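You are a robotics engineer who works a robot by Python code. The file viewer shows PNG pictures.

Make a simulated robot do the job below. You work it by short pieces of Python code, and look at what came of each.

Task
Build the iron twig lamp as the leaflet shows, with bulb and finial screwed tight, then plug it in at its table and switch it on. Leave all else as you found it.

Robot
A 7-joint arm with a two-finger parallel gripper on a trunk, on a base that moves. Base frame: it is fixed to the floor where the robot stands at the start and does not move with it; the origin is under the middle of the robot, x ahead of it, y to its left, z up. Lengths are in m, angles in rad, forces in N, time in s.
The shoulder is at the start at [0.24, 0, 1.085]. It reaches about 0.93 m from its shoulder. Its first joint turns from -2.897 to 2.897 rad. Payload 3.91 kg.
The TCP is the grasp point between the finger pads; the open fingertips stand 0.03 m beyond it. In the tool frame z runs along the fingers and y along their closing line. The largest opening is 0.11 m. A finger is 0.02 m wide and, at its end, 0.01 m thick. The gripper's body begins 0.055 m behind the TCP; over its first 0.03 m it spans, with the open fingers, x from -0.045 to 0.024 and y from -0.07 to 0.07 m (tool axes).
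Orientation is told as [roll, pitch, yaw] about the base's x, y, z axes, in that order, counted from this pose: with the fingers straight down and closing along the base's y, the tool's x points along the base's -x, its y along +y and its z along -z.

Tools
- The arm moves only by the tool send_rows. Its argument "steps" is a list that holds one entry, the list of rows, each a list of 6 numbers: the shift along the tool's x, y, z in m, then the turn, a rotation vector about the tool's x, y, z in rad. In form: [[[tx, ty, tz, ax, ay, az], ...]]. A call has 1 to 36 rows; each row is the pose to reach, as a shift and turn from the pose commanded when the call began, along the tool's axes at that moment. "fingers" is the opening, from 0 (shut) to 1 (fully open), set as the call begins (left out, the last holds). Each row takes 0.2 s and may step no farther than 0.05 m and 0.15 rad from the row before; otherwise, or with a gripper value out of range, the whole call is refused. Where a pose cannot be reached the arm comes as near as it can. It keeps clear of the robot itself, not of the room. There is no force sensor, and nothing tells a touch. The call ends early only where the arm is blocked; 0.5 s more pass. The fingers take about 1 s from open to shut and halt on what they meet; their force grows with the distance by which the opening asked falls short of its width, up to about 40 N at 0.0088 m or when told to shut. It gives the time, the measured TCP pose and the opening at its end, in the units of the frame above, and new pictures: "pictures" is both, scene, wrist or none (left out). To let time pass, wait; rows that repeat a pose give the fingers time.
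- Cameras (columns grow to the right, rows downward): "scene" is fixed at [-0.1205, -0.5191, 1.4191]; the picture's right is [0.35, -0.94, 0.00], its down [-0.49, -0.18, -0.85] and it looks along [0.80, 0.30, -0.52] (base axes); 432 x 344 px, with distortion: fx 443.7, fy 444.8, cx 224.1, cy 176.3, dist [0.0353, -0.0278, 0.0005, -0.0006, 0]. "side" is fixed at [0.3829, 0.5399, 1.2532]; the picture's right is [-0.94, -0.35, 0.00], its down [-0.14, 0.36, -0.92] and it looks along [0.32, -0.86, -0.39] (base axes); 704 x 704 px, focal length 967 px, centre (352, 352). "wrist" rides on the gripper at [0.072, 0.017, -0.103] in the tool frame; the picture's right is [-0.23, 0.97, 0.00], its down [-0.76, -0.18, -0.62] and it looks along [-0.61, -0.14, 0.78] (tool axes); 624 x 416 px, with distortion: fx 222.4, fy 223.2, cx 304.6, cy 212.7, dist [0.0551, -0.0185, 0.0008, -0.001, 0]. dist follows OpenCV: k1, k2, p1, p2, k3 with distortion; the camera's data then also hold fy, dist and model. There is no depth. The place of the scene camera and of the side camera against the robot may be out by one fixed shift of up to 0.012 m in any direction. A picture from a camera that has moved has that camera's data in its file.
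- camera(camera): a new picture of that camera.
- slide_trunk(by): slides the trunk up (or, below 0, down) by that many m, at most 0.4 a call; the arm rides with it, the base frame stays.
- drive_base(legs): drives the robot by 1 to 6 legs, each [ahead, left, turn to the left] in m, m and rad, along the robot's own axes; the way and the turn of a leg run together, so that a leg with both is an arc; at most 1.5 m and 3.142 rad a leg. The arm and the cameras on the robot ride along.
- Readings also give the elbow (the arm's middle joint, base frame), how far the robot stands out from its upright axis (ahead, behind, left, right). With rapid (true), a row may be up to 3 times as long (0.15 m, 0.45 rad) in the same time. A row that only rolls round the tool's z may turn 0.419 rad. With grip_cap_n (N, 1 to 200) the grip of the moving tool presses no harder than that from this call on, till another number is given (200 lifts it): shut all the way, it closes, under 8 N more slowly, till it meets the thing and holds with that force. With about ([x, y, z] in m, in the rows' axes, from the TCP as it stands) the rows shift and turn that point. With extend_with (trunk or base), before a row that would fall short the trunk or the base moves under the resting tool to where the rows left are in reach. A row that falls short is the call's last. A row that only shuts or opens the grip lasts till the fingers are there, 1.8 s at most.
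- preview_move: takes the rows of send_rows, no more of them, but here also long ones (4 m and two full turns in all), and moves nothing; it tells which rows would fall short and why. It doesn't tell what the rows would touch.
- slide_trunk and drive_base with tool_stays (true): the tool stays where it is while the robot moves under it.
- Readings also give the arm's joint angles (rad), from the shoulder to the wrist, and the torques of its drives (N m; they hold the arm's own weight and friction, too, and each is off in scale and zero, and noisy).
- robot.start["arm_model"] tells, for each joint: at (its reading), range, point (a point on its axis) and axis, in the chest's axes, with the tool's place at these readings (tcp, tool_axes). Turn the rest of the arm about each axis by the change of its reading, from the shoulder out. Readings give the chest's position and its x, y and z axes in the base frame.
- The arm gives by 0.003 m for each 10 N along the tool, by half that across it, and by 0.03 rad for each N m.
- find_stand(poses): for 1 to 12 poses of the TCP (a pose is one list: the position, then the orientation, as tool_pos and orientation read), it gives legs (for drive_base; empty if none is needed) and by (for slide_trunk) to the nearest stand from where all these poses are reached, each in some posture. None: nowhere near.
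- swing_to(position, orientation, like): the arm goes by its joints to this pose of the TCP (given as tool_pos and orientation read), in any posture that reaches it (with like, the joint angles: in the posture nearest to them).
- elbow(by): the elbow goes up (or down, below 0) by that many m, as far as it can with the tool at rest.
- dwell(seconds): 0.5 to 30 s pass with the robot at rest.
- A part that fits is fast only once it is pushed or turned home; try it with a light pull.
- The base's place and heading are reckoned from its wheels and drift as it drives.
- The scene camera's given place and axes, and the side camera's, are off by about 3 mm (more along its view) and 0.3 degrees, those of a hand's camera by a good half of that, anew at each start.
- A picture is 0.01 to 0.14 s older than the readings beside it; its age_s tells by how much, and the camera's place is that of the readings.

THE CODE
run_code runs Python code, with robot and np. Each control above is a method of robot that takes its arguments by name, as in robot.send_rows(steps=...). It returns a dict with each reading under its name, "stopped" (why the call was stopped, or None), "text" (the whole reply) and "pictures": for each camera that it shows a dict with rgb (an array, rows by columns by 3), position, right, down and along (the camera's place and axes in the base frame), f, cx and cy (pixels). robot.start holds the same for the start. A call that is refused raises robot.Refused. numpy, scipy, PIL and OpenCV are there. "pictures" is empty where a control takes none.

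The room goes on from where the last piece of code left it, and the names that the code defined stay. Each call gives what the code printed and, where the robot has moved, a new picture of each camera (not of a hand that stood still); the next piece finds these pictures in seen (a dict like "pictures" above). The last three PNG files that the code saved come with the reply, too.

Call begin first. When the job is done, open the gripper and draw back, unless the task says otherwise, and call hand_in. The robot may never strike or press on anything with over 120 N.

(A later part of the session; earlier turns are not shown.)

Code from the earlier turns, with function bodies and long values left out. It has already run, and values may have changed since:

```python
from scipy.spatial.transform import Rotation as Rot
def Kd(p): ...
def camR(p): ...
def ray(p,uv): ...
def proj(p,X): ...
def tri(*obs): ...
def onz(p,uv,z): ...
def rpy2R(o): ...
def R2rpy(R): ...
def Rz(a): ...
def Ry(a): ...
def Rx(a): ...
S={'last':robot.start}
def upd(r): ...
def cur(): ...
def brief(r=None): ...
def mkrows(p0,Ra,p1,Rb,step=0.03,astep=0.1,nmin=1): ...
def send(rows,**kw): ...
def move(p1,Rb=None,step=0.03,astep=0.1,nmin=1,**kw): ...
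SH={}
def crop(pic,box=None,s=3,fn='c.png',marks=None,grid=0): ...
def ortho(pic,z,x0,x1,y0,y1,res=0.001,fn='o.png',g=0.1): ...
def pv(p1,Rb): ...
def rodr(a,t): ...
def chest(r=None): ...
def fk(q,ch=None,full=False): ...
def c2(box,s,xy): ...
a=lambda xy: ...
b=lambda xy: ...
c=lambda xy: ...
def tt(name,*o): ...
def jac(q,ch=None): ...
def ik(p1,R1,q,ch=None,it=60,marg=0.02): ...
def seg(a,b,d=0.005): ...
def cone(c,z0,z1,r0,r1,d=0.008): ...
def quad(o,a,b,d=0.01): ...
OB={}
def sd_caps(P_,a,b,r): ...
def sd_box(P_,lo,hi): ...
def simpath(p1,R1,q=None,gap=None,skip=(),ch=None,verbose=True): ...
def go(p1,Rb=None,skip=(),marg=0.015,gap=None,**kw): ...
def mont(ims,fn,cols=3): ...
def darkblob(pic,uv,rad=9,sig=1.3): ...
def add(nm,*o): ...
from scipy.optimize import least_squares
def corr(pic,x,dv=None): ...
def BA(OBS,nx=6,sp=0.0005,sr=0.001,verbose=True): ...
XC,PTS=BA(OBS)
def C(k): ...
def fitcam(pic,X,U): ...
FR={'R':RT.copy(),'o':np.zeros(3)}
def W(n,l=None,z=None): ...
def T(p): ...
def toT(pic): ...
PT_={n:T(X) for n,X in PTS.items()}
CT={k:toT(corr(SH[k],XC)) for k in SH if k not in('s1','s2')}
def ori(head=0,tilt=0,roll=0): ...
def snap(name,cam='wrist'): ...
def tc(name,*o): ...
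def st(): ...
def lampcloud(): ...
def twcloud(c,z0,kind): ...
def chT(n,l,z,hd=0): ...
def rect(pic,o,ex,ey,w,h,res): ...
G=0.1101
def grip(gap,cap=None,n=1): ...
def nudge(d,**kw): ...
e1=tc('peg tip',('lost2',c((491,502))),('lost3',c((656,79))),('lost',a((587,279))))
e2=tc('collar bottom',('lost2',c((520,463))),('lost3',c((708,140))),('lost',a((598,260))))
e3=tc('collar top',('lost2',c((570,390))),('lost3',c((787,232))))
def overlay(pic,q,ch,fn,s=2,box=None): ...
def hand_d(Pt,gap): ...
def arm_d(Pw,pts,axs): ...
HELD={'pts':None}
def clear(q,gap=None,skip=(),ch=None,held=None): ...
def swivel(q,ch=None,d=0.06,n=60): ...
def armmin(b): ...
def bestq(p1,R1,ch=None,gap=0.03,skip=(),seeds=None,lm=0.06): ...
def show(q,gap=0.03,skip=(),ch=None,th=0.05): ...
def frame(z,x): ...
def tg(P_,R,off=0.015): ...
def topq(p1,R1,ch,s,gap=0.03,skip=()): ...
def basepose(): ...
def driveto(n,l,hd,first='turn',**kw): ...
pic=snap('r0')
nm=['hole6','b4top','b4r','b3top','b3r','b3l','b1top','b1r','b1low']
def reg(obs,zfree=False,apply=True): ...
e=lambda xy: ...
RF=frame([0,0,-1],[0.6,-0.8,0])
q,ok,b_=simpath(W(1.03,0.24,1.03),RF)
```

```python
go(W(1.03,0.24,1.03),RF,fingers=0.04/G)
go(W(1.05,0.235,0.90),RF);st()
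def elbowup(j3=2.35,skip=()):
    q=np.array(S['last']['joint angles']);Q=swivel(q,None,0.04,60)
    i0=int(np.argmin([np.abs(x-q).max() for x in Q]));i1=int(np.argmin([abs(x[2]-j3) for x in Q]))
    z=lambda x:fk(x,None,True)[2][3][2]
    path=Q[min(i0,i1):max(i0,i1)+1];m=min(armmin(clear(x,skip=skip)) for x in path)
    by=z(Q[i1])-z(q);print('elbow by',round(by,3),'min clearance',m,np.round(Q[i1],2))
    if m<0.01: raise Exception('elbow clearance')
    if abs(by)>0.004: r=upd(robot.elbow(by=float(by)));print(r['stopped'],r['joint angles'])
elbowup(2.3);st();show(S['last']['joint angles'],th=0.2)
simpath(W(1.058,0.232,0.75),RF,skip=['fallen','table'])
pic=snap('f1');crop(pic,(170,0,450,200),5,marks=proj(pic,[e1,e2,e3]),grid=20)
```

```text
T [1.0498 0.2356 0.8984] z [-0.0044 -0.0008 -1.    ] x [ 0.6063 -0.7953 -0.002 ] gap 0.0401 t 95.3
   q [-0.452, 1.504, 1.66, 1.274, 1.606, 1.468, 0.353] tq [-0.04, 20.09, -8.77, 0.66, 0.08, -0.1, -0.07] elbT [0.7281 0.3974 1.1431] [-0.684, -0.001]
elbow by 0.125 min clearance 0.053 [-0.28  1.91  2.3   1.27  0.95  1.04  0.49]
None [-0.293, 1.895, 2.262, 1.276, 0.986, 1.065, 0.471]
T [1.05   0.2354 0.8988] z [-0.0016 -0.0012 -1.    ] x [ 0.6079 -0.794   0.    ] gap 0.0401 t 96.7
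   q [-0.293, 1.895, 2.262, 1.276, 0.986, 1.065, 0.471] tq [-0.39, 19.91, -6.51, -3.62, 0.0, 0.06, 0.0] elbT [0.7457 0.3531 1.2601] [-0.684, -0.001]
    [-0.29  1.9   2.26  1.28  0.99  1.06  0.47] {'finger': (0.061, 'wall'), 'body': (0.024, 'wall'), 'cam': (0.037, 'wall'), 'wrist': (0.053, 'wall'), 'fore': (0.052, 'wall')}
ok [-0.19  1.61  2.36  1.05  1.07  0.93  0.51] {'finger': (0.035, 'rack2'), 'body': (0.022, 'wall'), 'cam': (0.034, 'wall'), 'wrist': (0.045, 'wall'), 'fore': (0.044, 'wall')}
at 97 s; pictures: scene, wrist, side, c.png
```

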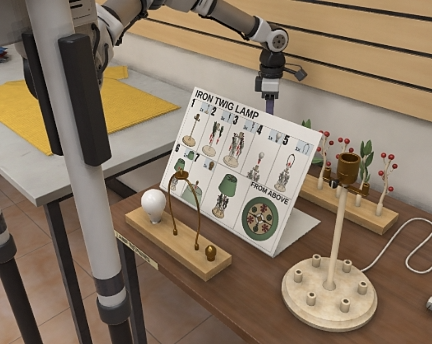

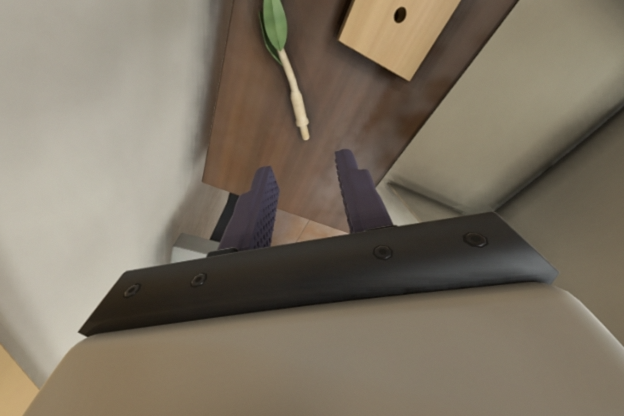

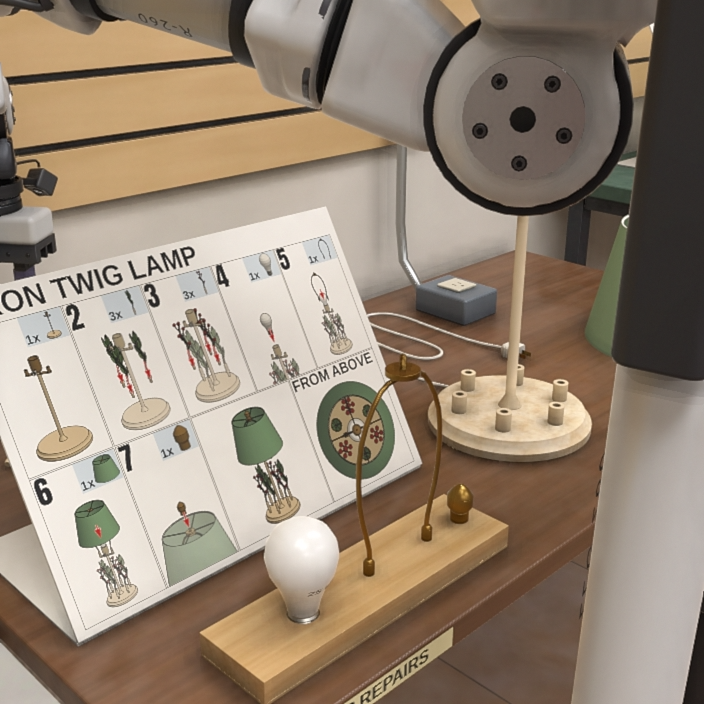

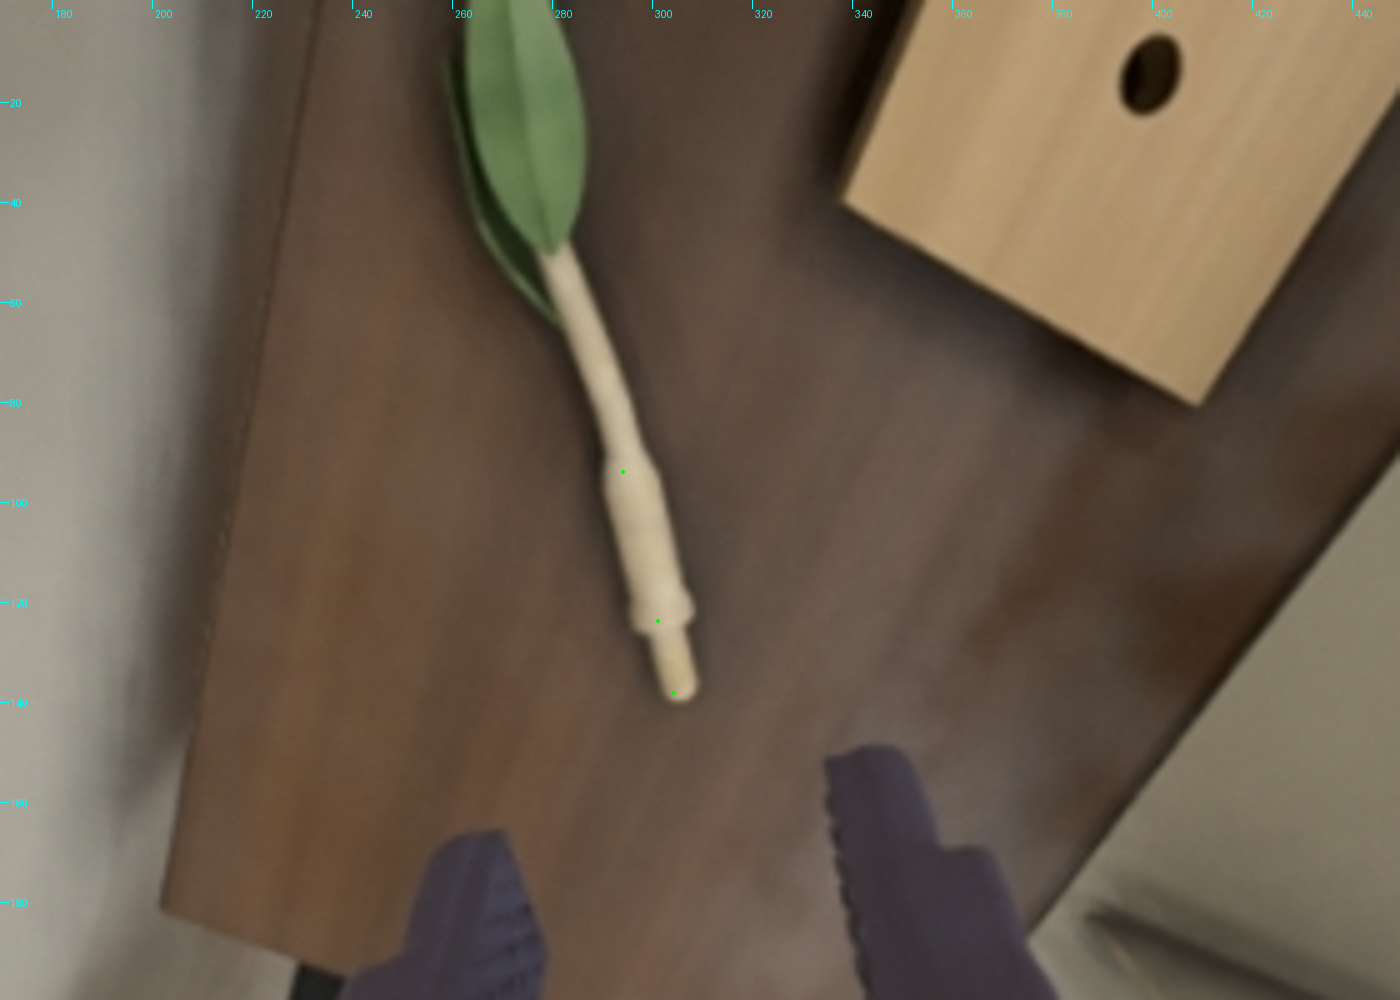

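```python
go(W(1.058,0.234,0.80),RF,skip=['fallen']);robot.dwell(seconds=0.5);st()
pic=snap('f2');crop(pic,(170,50,450,240),5,marks=proj(pic,[e1,e2,e3]),grid=20)
```

```text
T [1.0565 0.2339 0.8017] z [ 0.0006  0.0042 -1.    ] x [ 0.5935 -0.8049 -0.003 ] gap 0.0401 t 98.0
   q [-0.267, 1.669, 2.231, 1.145, 1.166, 1.03, 0.463] tq [0.3, 21.06, -6.05, -2.85, 0.02, -0.07, -0.06] elbT [0.7604 0.3469 1.18  ] [-0.684, -0.001]
at 98 s; pictures: scene, wrist, side, c.png
```

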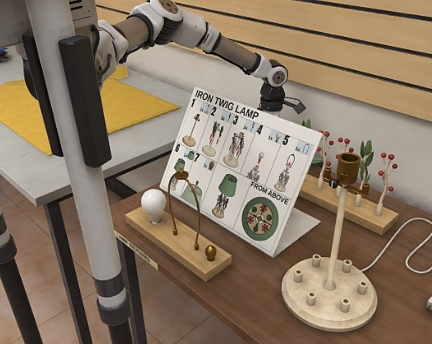

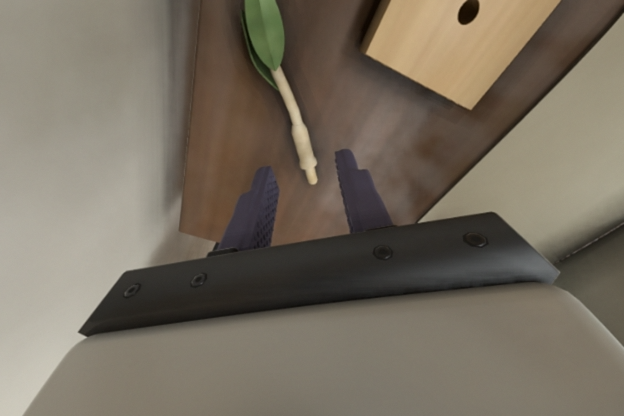

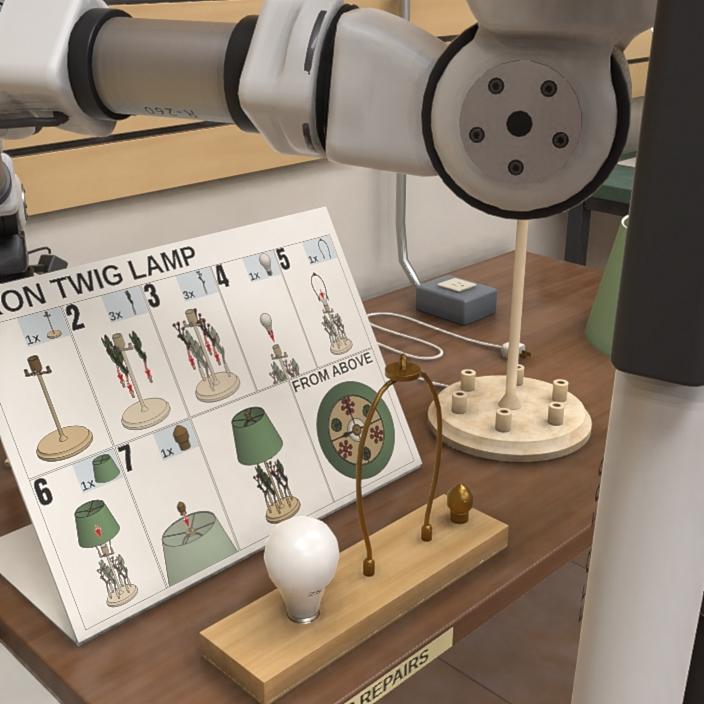

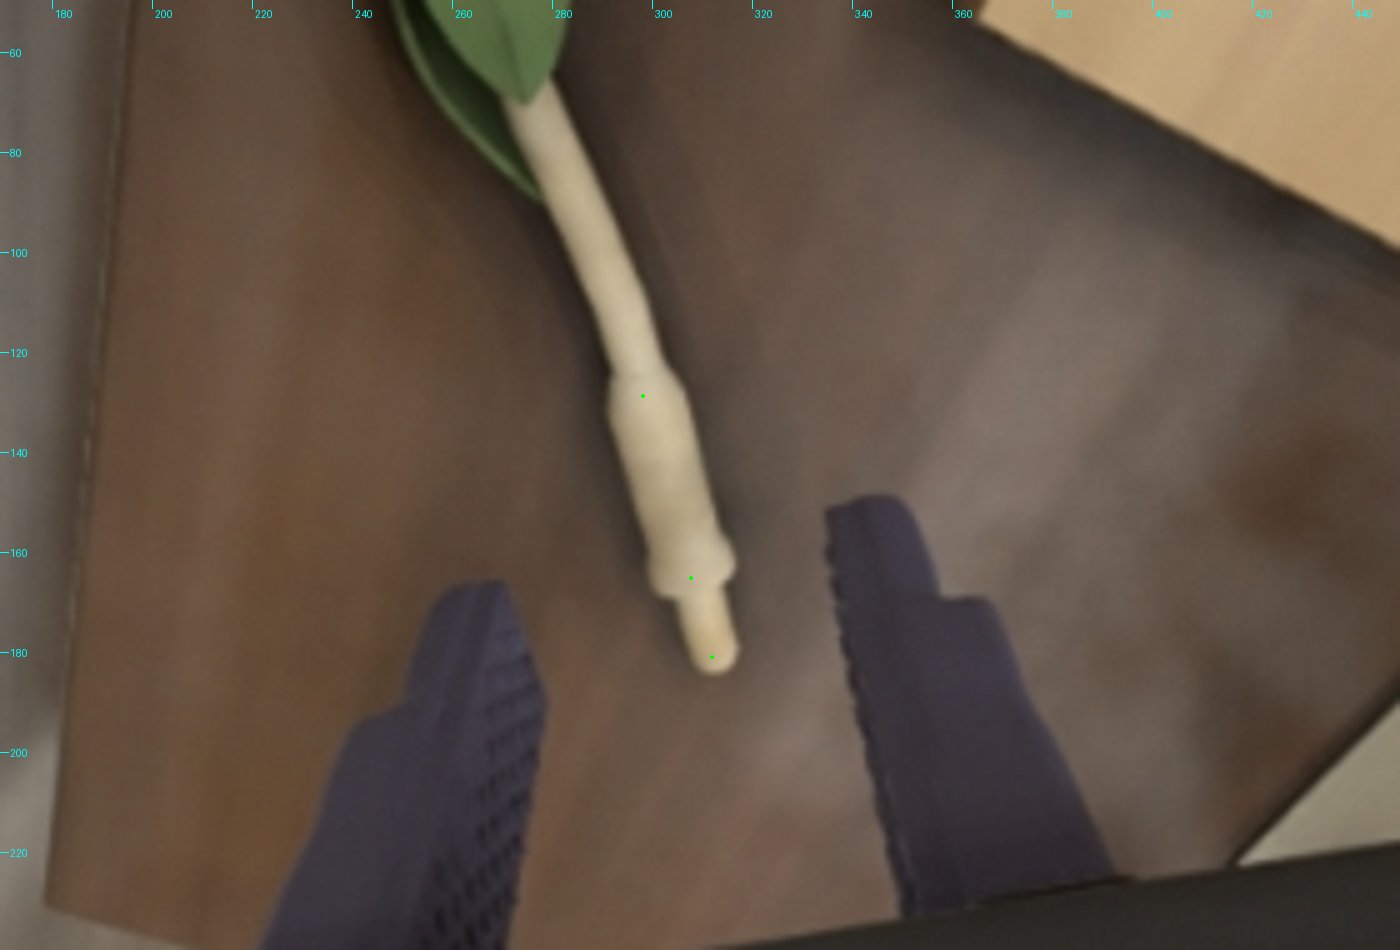

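```python
f1=lambda xy:c2((170,0),5,xy);f2=lambda xy:c2((170,50),5,xy)
e1=tc('peg tip',('f1',f1((681,692))),('f2',f2((716,658))),('lost3',c((658,81))))
e2=tc('cb',('f1',f1((663,615))),('f2',f2((692,572))),('lost3',c((709,141))))
e3=tc('ct',('f1',f1((630,474))),('f2',f2((645,395))),('lost3',c((783,227))))
tc('table corner',('f1',f1((161,908))),('f2',f2((45,905))),('lost2',c((106,259))))
tc('rack corner',('f1',f1((841,201))),('f2',f2((979,21))),('lost3',c((752,455))))
TD=(e3-e1)/np.linalg.norm(e3-e1);print(TD)
def fine(P_,R=None,tol=0.0007,it=3):
    """close the loop on the measured pose"""
    R=cur()[1] if R is None else R
    for i in range(it):
        p,Rc=cur();d=np.linalg.norm(T(p)-P_);an=np.linalg.norm(Rot.from_matrix(Rc.T@R).as_rotvec())
        if d<tol and an<0.004:break
        if d>0.012: raise Exception('far %.3f'%d)
        move(W(P_),R)
RF=frame([0,0,-1],[TD[0],TD[1],0])
GF=e2+TD*0.018;print(GF)
go(W(GF[0],GF[1],0.765),RF,skip=['fallen','table'],step=0.015);fine(np.r_[GF[:2],0.765],RF);st()
pic=snap('f3');crop(pic,(170,50,450,240),5,marks=proj(pic,[e1,e2,e3]),grid=20)
```

```text
peg tip [1.0366 0.2624 0.7269] [-0.9  0.1] [-0.1 -0.1] [-0.9  1. ]
cb [1.0481 0.247  0.7299] [-0.9  0.3] [-0.1 -0.2] [-0.8  0.9]
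ct [1.0664 0.2227 0.7315] [-1.  -0.1] [0.1 0.1] [-0.8  0.6]
table corner [1.1461 0.3855 0.7173] [-1.   0.7] [ 0.7 -0.4] [0.7 0.3]
rack corner [1.0483 0.1653 0.7445] [-0.5 -0. ] [-0.7  0.3] [-0.5  0.5]
[ 0.5969 -0.7969  0.0929]
[1.0589 0.2326 0.7315]
T [1.0593 0.2331 0.7654] z [ 0.0014  0.0048 -1.    ] x [ 0.6015 -0.7989 -0.003 ] gap 0.0401 t 101.2
   q [-0.248, 1.576, 2.218, 1.066, 1.22, 1.018, 0.468] tq [0.14, 21.42, -6.27, -2.08, -0.03, 0.05, -0.09] elbT [0.7604 0.3417 1.1497] [-0.684, -0.001]
at 101 s; pictures: scene, wrist, side, c.png
```

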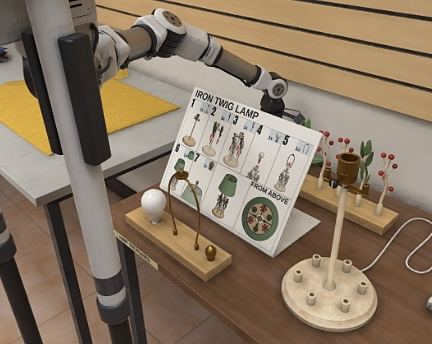

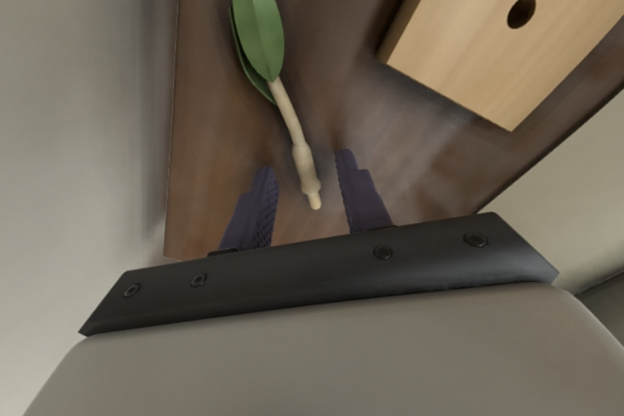

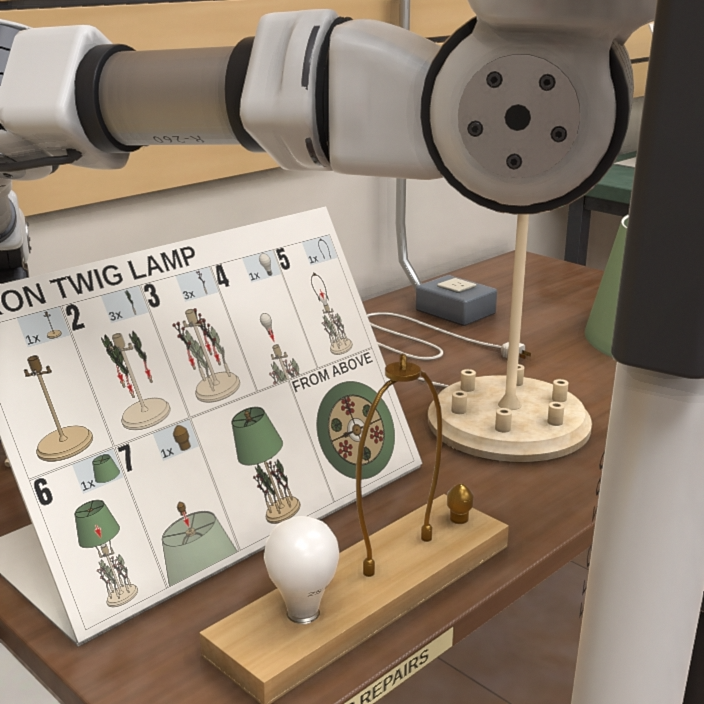

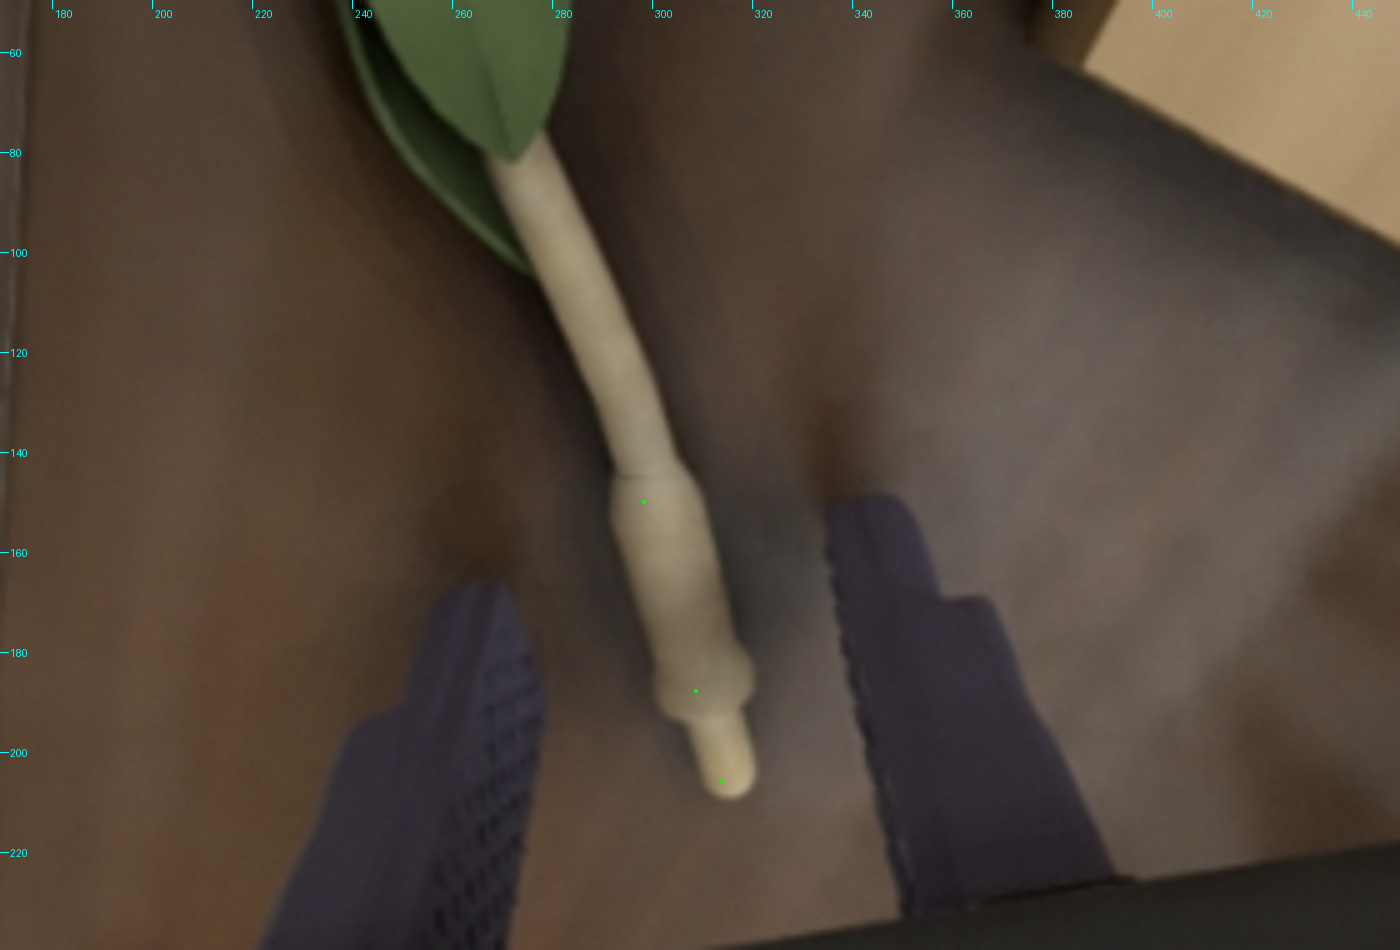

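```python
ims=[]
nudge([-0.0005,-0.0005,-0.0135],step=0.007);st();ims.append(crop(snap('f4'),(230,0,400,250),2.6,None))
grip(0.02);r=grip(0,cap=6);print(r['finger_gap']);ims.append(crop(snap('f5'),(230,0,400,250),2.6,None))
r=grip(0,cap=35,n=3);st();ims.append(crop(snap('f6'),(230,0,400,250),2.6,None))
nudge([0,0,0.006],step=0.003);st();ims.append(crop(snap('f7'),(230,0,400,250),2.6,None))
mont(ims,'m.png',4)
```

```text
T [1.0584 0.2329 0.7517] z [ 0.003  0.006 -1.   ] x [ 0.5999 -0.8001 -0.003 ] gap 0.0401 t 101.9
   q [-0.237, 1.552, 2.225, 1.044, 1.227, 1.005, 0.473] tq [0.43, 21.01, -6.35, -2.48, -0.07, -0.01, 0.01] elbT [0.7642 0.3383 1.1398] [-0.684, -0.001]
0.0118
T [1.0584 0.2327 0.7517] z [ 0.0014  0.0048 -1.    ] x [ 0.5999 -0.8001 -0.003 ] gap 0.0109 t 105.2
   q [-0.239, 1.552, 2.225, 1.044, 1.227, 1.005, 0.473] tq [-0.02, 21.04, -6.07, -2.33, 0.0, -0.06, 0.0] elbT [0.7642 0.3383 1.1398] [-0.684, -0.001]
T [1.0577 0.2314 0.7588] z [ 0.003  0.006 -1.   ] x [ 0.5999 -0.8001 -0.003 ] gap 0.0109 t 106.0
   q [-0.243, 1.564, 2.222, 1.058, 1.225, 1.011, 0.468] tq [-0.01, 20.9, -6.48, -2.56, -0.08, -0.04, 0.02] elbT [0.7643 0.3392 1.1444] [-0.684, -0.001]
at 106 s; pictures: scene, wrist, side, m.png
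```

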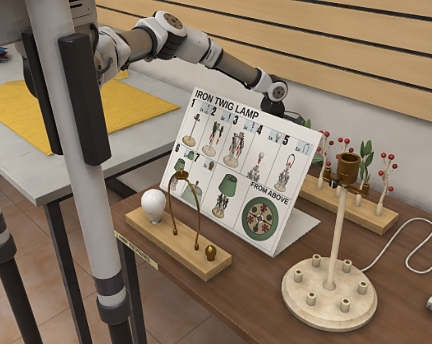

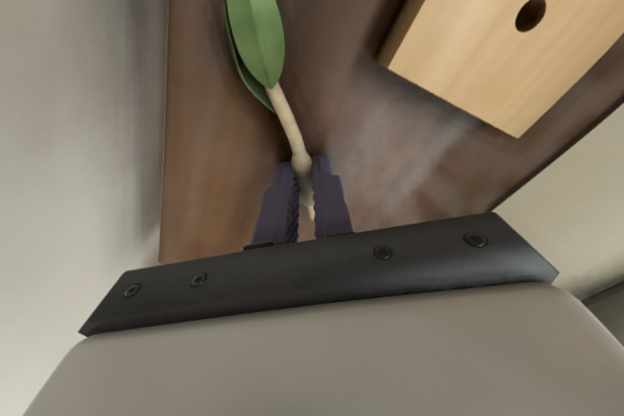

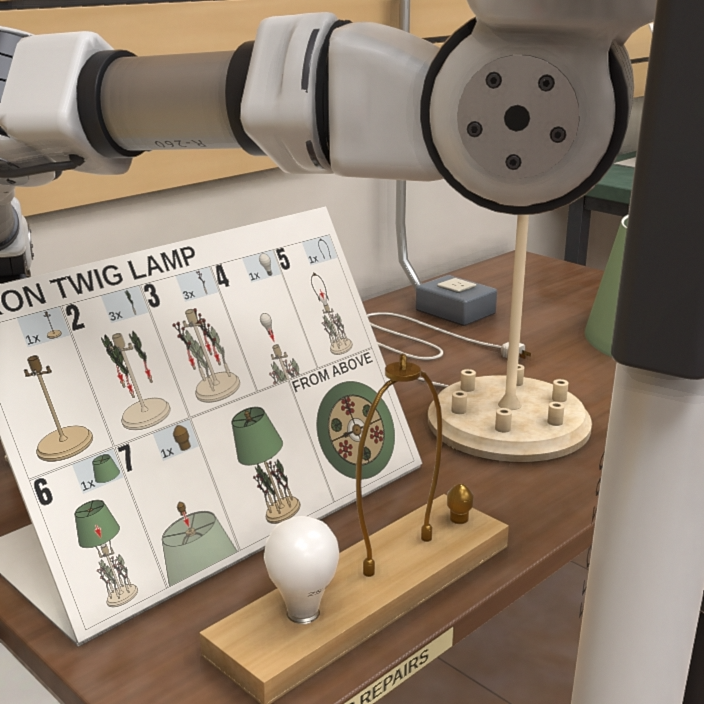

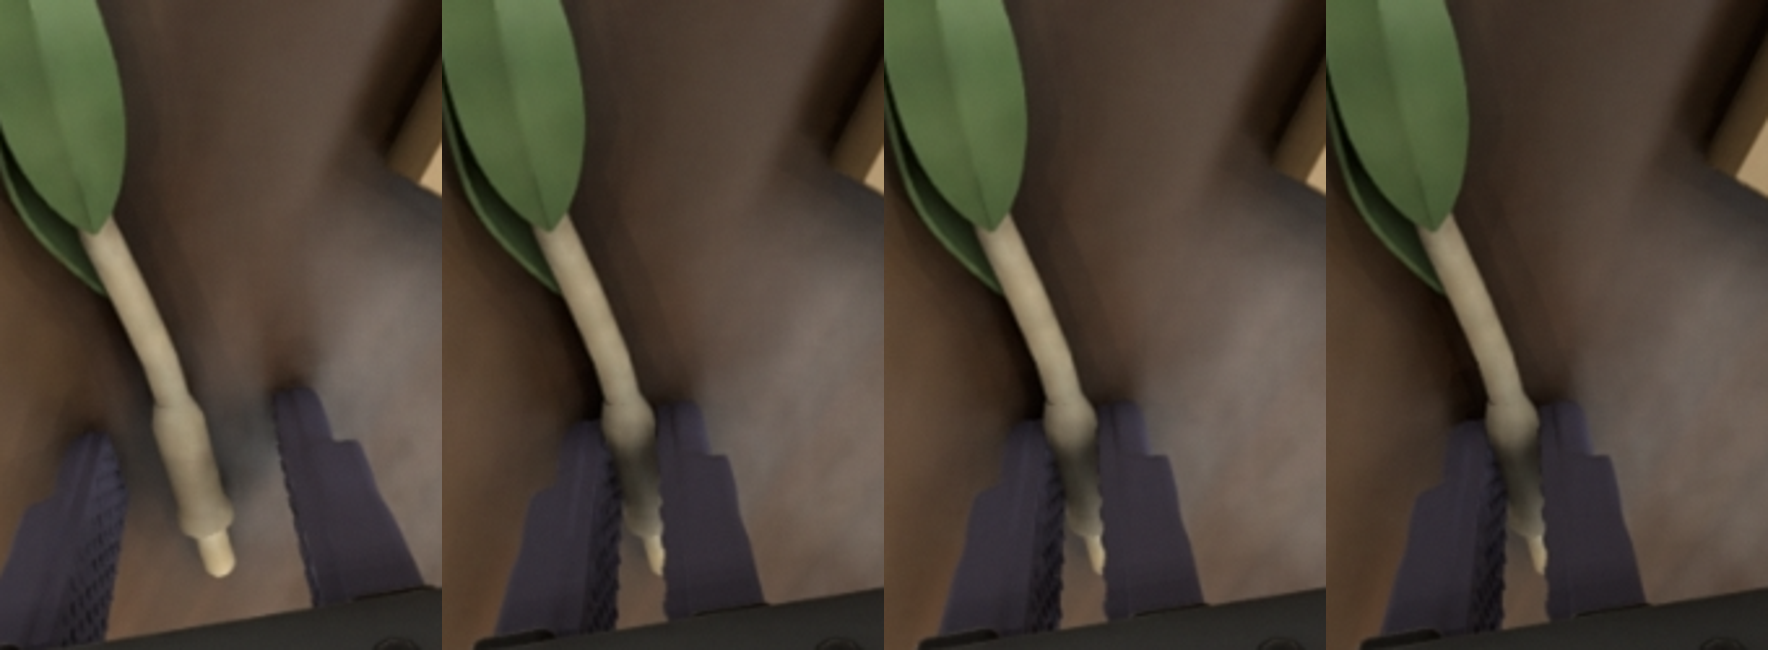

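```python
OB.pop('fallen')
p,R=CT['f6']['toolT']
TIP=R.T@(e1-p);TIP[1]=0;AXT=R.T@TD;AXT[1]=0;AXT/=np.linalg.norm(AXT);print(TIP,AXT)
def heldtwig(TIP,AXT,kind='L'):
    ex=np.array([0,1.,0]);ey=np.cross(AXT,ex)
    cl=np.vstack([twcloud((0,0),0.019,kind),seg((0,0,0),(0,0,0.019))])
    return TIP+cl[:,:1]*ex+cl[:,1:2]*ey+cl[:,2:]*AXT
go(W(1.045,0.24,0.785),RF,step=0.01,skip=['table'])
HELD['pts']=heldtwig(TIP,AXT)
go(W(1.0,0.25,0.86),RF,step=0.02,marg=0.005)
go(W(0.99,0.25,1.06),RF,marg=0.005);st()
pic=snap('h1');p,R=pic['toolT'];crop(pic,(200,0,400,250),4,marks=proj(pic,p+(TIP+np.outer(np.arange(0,0.12,0.01),AXT))@R.T))
```

```text
[-0.0367  0.      0.0249] [ 0.9954  0.     -0.0959]
T [0.9912 0.2494 1.0604] z [ 0.0008  0.0006 -1.    ] x [ 0.5991 -0.8007  0.    ] gap 0.0109 t 110.4
   q [-0.618, 1.93, 1.696, 1.531, 1.204, 1.468, 0.316] tq [0.47, 17.66, -8.6, -2.78, -0.11, 0.0, 0.02] elbT [0.6791 0.4275 1.2912] [-0.684, -0.001]
at 110 s; pictures: scene, wrist, side, c.png
```

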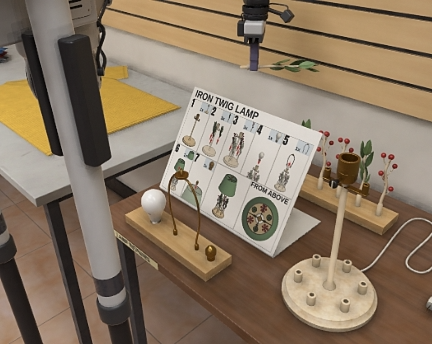

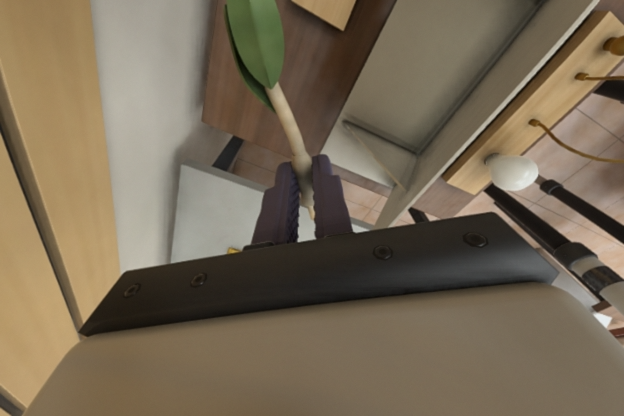

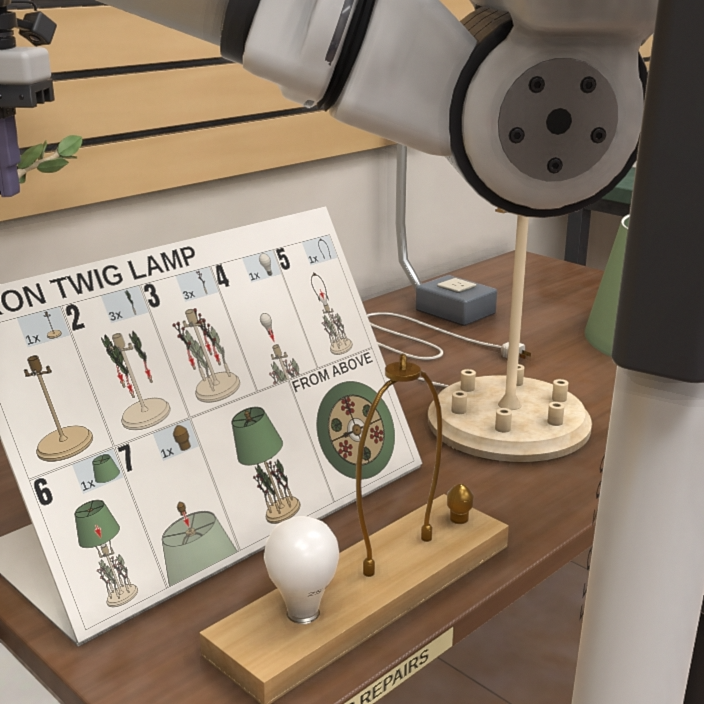

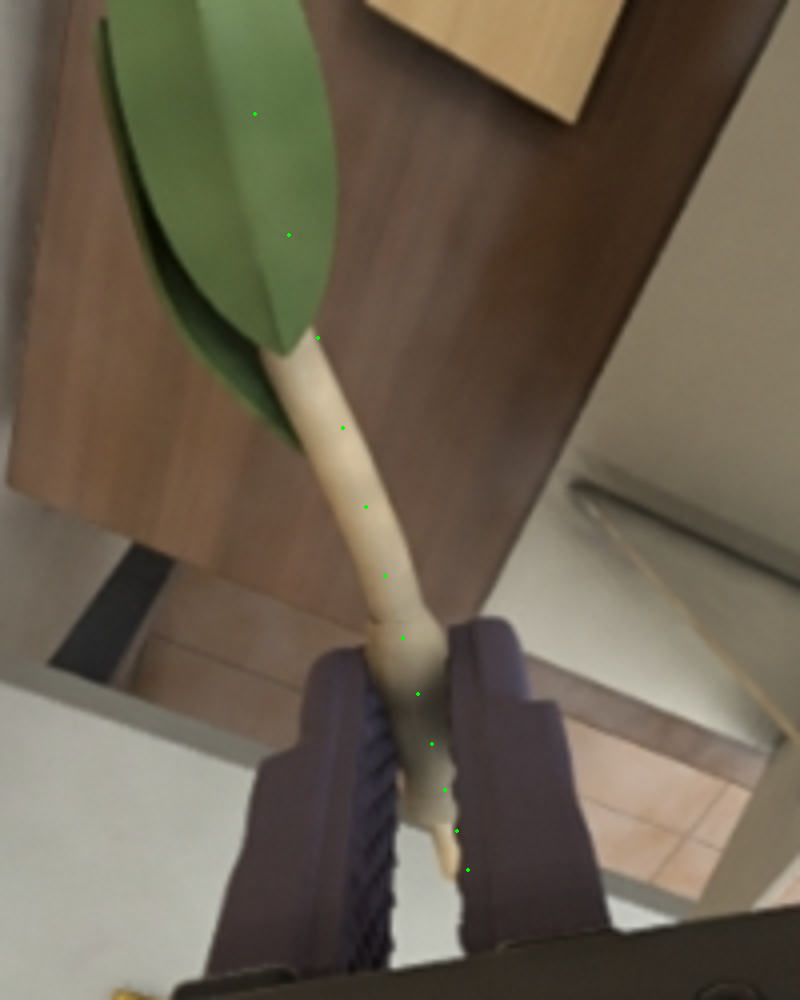

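```python
go(W(0.9,0.25,1.16),RF,step=0.025)
driveto(-0.08,-0.10,0.0,'turn');st()
def twigR(head,AXT):
    """tool orientation with the held axis upright and the fingers pointing towards heading"""
    zt=np.array([0,0,1.]);h=zt-AXT*(AXT@zt);h/=np.linalg.norm(h)
    A_=np.c_[h,np.cross(AXT,h),AXT]
    return FR['R']@Rz(np.radians(head))@A_.T
def tipat(P_,R): return W(P_)-R@TIP
R3=twigR(5,AXT);print(FR['R'].T@R3)
q,_,_=simpath(tipat((0.58,-0.21,1.02),R3),R3)
q,_,_=simpath(tipat((0.58,-0.21,0.79),R3),R3,q);print(T(fk(q,None,True)[2][3]))
q,_,_=simpath(tipat((0.652,-0.211,0.775),R3),R3,q);print(T(fk(q,None,True)[2][3]))
```

```text
drive None [-0.081 -0.097 -0.004]
T [ 0.6207 -0.1634  1.16  ] z [ 0.0009  0.0004 -1.    ] x [ 0.3675 -0.93    0.    ] gap 0.0109 t 115.3
   q [-0.841, 1.974, 1.377, 1.782, 1.134, 1.662, 0.187] tq [0.24, 14.05, -8.73, -2.99, -0.15, -0.01, 0.03] elbT [0.4035 0.1218 1.3187] [-0.685, -0.002]
[[ 0.0955  0.0872  0.9916]
 [ 0.0084 -0.9962  0.0868]
 [ 0.9954  0.     -0.0959]]
FAIL [-0.3   2.14  2.27  2.55  2.77  1.93 -2.56] {'finger': (0.053, 'lamp'), 'held': (0.052, 'lamp')}
FAIL [-0.08  1.65  2.55  2.19  2.84  1.99 -2.69] {'finger': (0.066, 'lamp'), 'held': (0.038, 'lamp')}
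[ 0.519  -0.0923  1.1684]
FAIL [-0.08  1.64  2.55  2.    2.84  1.87 -2.64] {'finger': (0.053, 'lamp'), 'held': (0.007, 'lamp')}
[ 0.5189 -0.092   1.1643]
at 115 s; pictures: scene, wrist, side
```

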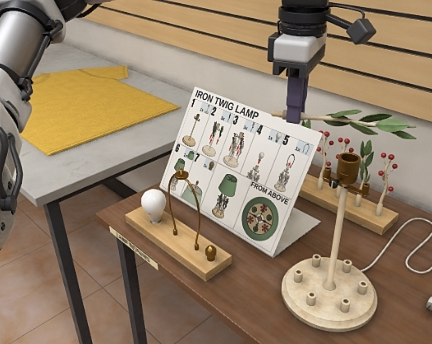

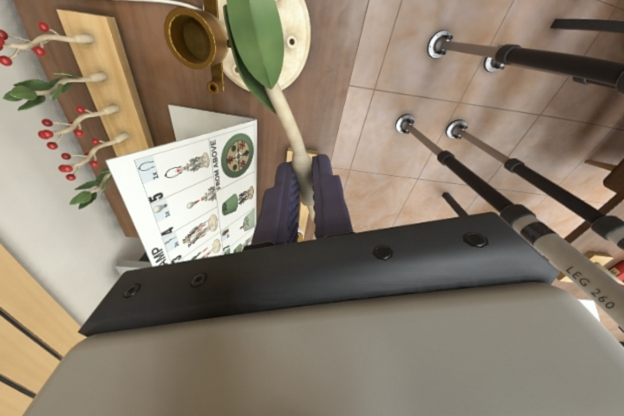

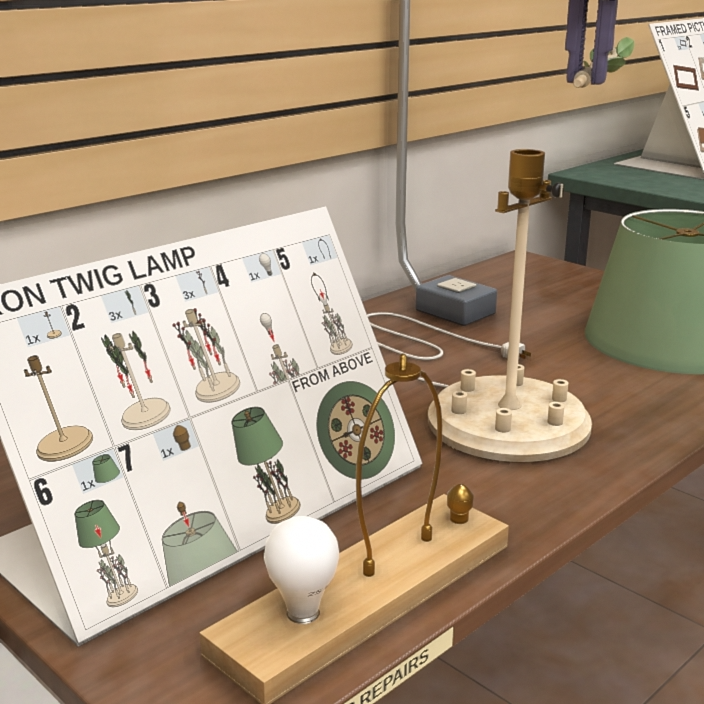

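```python
for n0,l0,z0 in [(-0.08,-0.1,1.165),(-0.2,-0.1,1.165),(-0.2,-0.1,1.05),(-0.2,-0.2,1.05)]:
    ch=chT(n0,l0,z0)
    for tp in [(0.652,-0.211,0.775),(0.55,-0.211,0.9)]:
        q,ok=ik(tipat(tp,R3),R3,[-1,0.9,1.3,1.8,2.2,0.9,0],ch,200)
        Q=swivel(q,ch,0.1,40);print(n0,l0,z0,tp,ok,len(Q))
        for x in Q[::max(1,len(Q)//4)]: print('     ',np.round(x,2),T(fk(x,ch,True)[2][3]))
```

```text
-0.08 -0.1 1.165 (0.652, -0.211, 0.775) True 19
      [-0.98 -0.65  0.9   2.01  2.82  0.14  0.82] [ 0.0708 -0.2819  0.865 ]
      [-1.03 -0.69  0.91  2.01  2.56  0.16  1.12] [ 0.0739 -0.296   0.8731]
      [-1.1  -0.74  0.92  2.01  2.31  0.21  1.42] [ 0.0798 -0.3159  0.8857]
      [-1.2  -0.84  0.91  2.01  2.11  0.31  1.71] [ 0.0938 -0.3478  0.9096]
      [-1.37 -1.    0.88  2.01  2.01  0.49  1.96] [ 0.126  -0.3911  0.9528]
-0.08 -0.1 1.165 (0.55, -0.211, 0.9) False 1
      [-2.47  0.5   2.55  2.55  2.84  0.68 -0.06] [0.0552 0.0075 0.8355]
-0.2 -0.1 1.165 (0.652, -0.211, 0.775) True 18
      [-1.82 -1.1   1.05  1.7   2.13  0.59  2.13] [ 0.145  -0.3965  0.9869]
      [-1.71 -0.91  1.18  1.7   2.16  0.41  1.89] [ 0.1085 -0.369   0.9333]
      [-1.63 -0.76  1.28  1.7   2.29  0.28  1.6 ] [ 0.0875 -0.3371  0.8961]
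      [-1.59 -0.66  1.33  1.7   2.5   0.21  1.29] [ 0.0777 -0.3129  0.8751]
      [-1.57 -0.59  1.37  1.7   2.74  0.18  0.99] [ 0.0728 -0.2953  0.8624]
-0.2 -0.1 1.165 (0.55, -0.211, 0.9) True 5
      [-1.41 -1.12  1.11  2.24  2.63  0.54  1.49] [ 0.0181 -0.418   0.9938]
      [-1.38 -1.08  1.12  2.24  2.67  0.52  1.41] [ 0.0128 -0.411   0.982 ]
      [-1.36 -1.04  1.13  2.24  2.72  0.5   1.34] [ 0.0081 -0.4037  0.9709]
      [-1.35 -1.01  1.14  2.24  2.77  0.49  1.26] [ 0.004  -0.3964  0.9605]
      [-1.33 -0.97  1.15  2.24  2.82  0.48  1.19] [ 0.0003 -0.3889  0.9507]
-0.2 -0.1 1.05 (0.652, -0.211, 0.775) True 22
      [ 0.91  1.87 -2.5   1.95  2.5   1.08  2.66] [ 0.2706 -0.3661  1.1301]
      [ 1.13  1.68 -2.26  1.95  2.46  0.9   2.39] [ 0.2184 -0.4138  1.0651]
      [ 1.29  1.44 -2.07  1.95  2.48  0.72  2.08] [ 0.168  -0.4318  0.9855]
      [ 1.4   1.2  -1.92  1.95  2.58  0.57  1.73] [ 0.1292 -0.4208  0.9091]
      [ 1.46  1.   -1.81  1.95  2.77  0.47  1.35] [ 0.1047 -0.3932  0.8486]
-0.2 -0.1 1.05 (0.55, -0.211, 0.9) False 1
      [-0.43  2.14  2.21  2.39  2.84  1.69 -2.43] [0.3356 0.0065 1.2277]
-0.2 -0.2 1.05 (0.652, -0.211, 0.775) True 25
      [ 0.68  1.88 -2.52  2.01  2.73  1.25  2.58] [ 0.3253 -0.4046  1.1339]
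      [ 0.94  1.64 -2.24  2.01  2.64  1.09  2.23] [ 0.2744 -0.4747  1.0524]
      [ 1.13  1.33 -2.02  2.01  2.61  0.91  1.86] [ 0.2145 -0.4996  0.9483]
      [ 1.27  1.   -1.85  2.01  2.68  0.74  1.44] [ 0.1606 -0.4744  0.8481]
      [ 1.35  0.7  -1.71  2.01  2.83  0.62  0.99] [ 0.123  -0.4161  0.7723]
-0.2 -0.2 1.05 (0.55, -0.211, 0.9) False 1
      [-1.69 -1.13  1.3   2.47  2.84  0.98  1.32] [ 0.1124 -0.5153  0.8886]
at 115 s; pictures: none, as the robot has not moved
```

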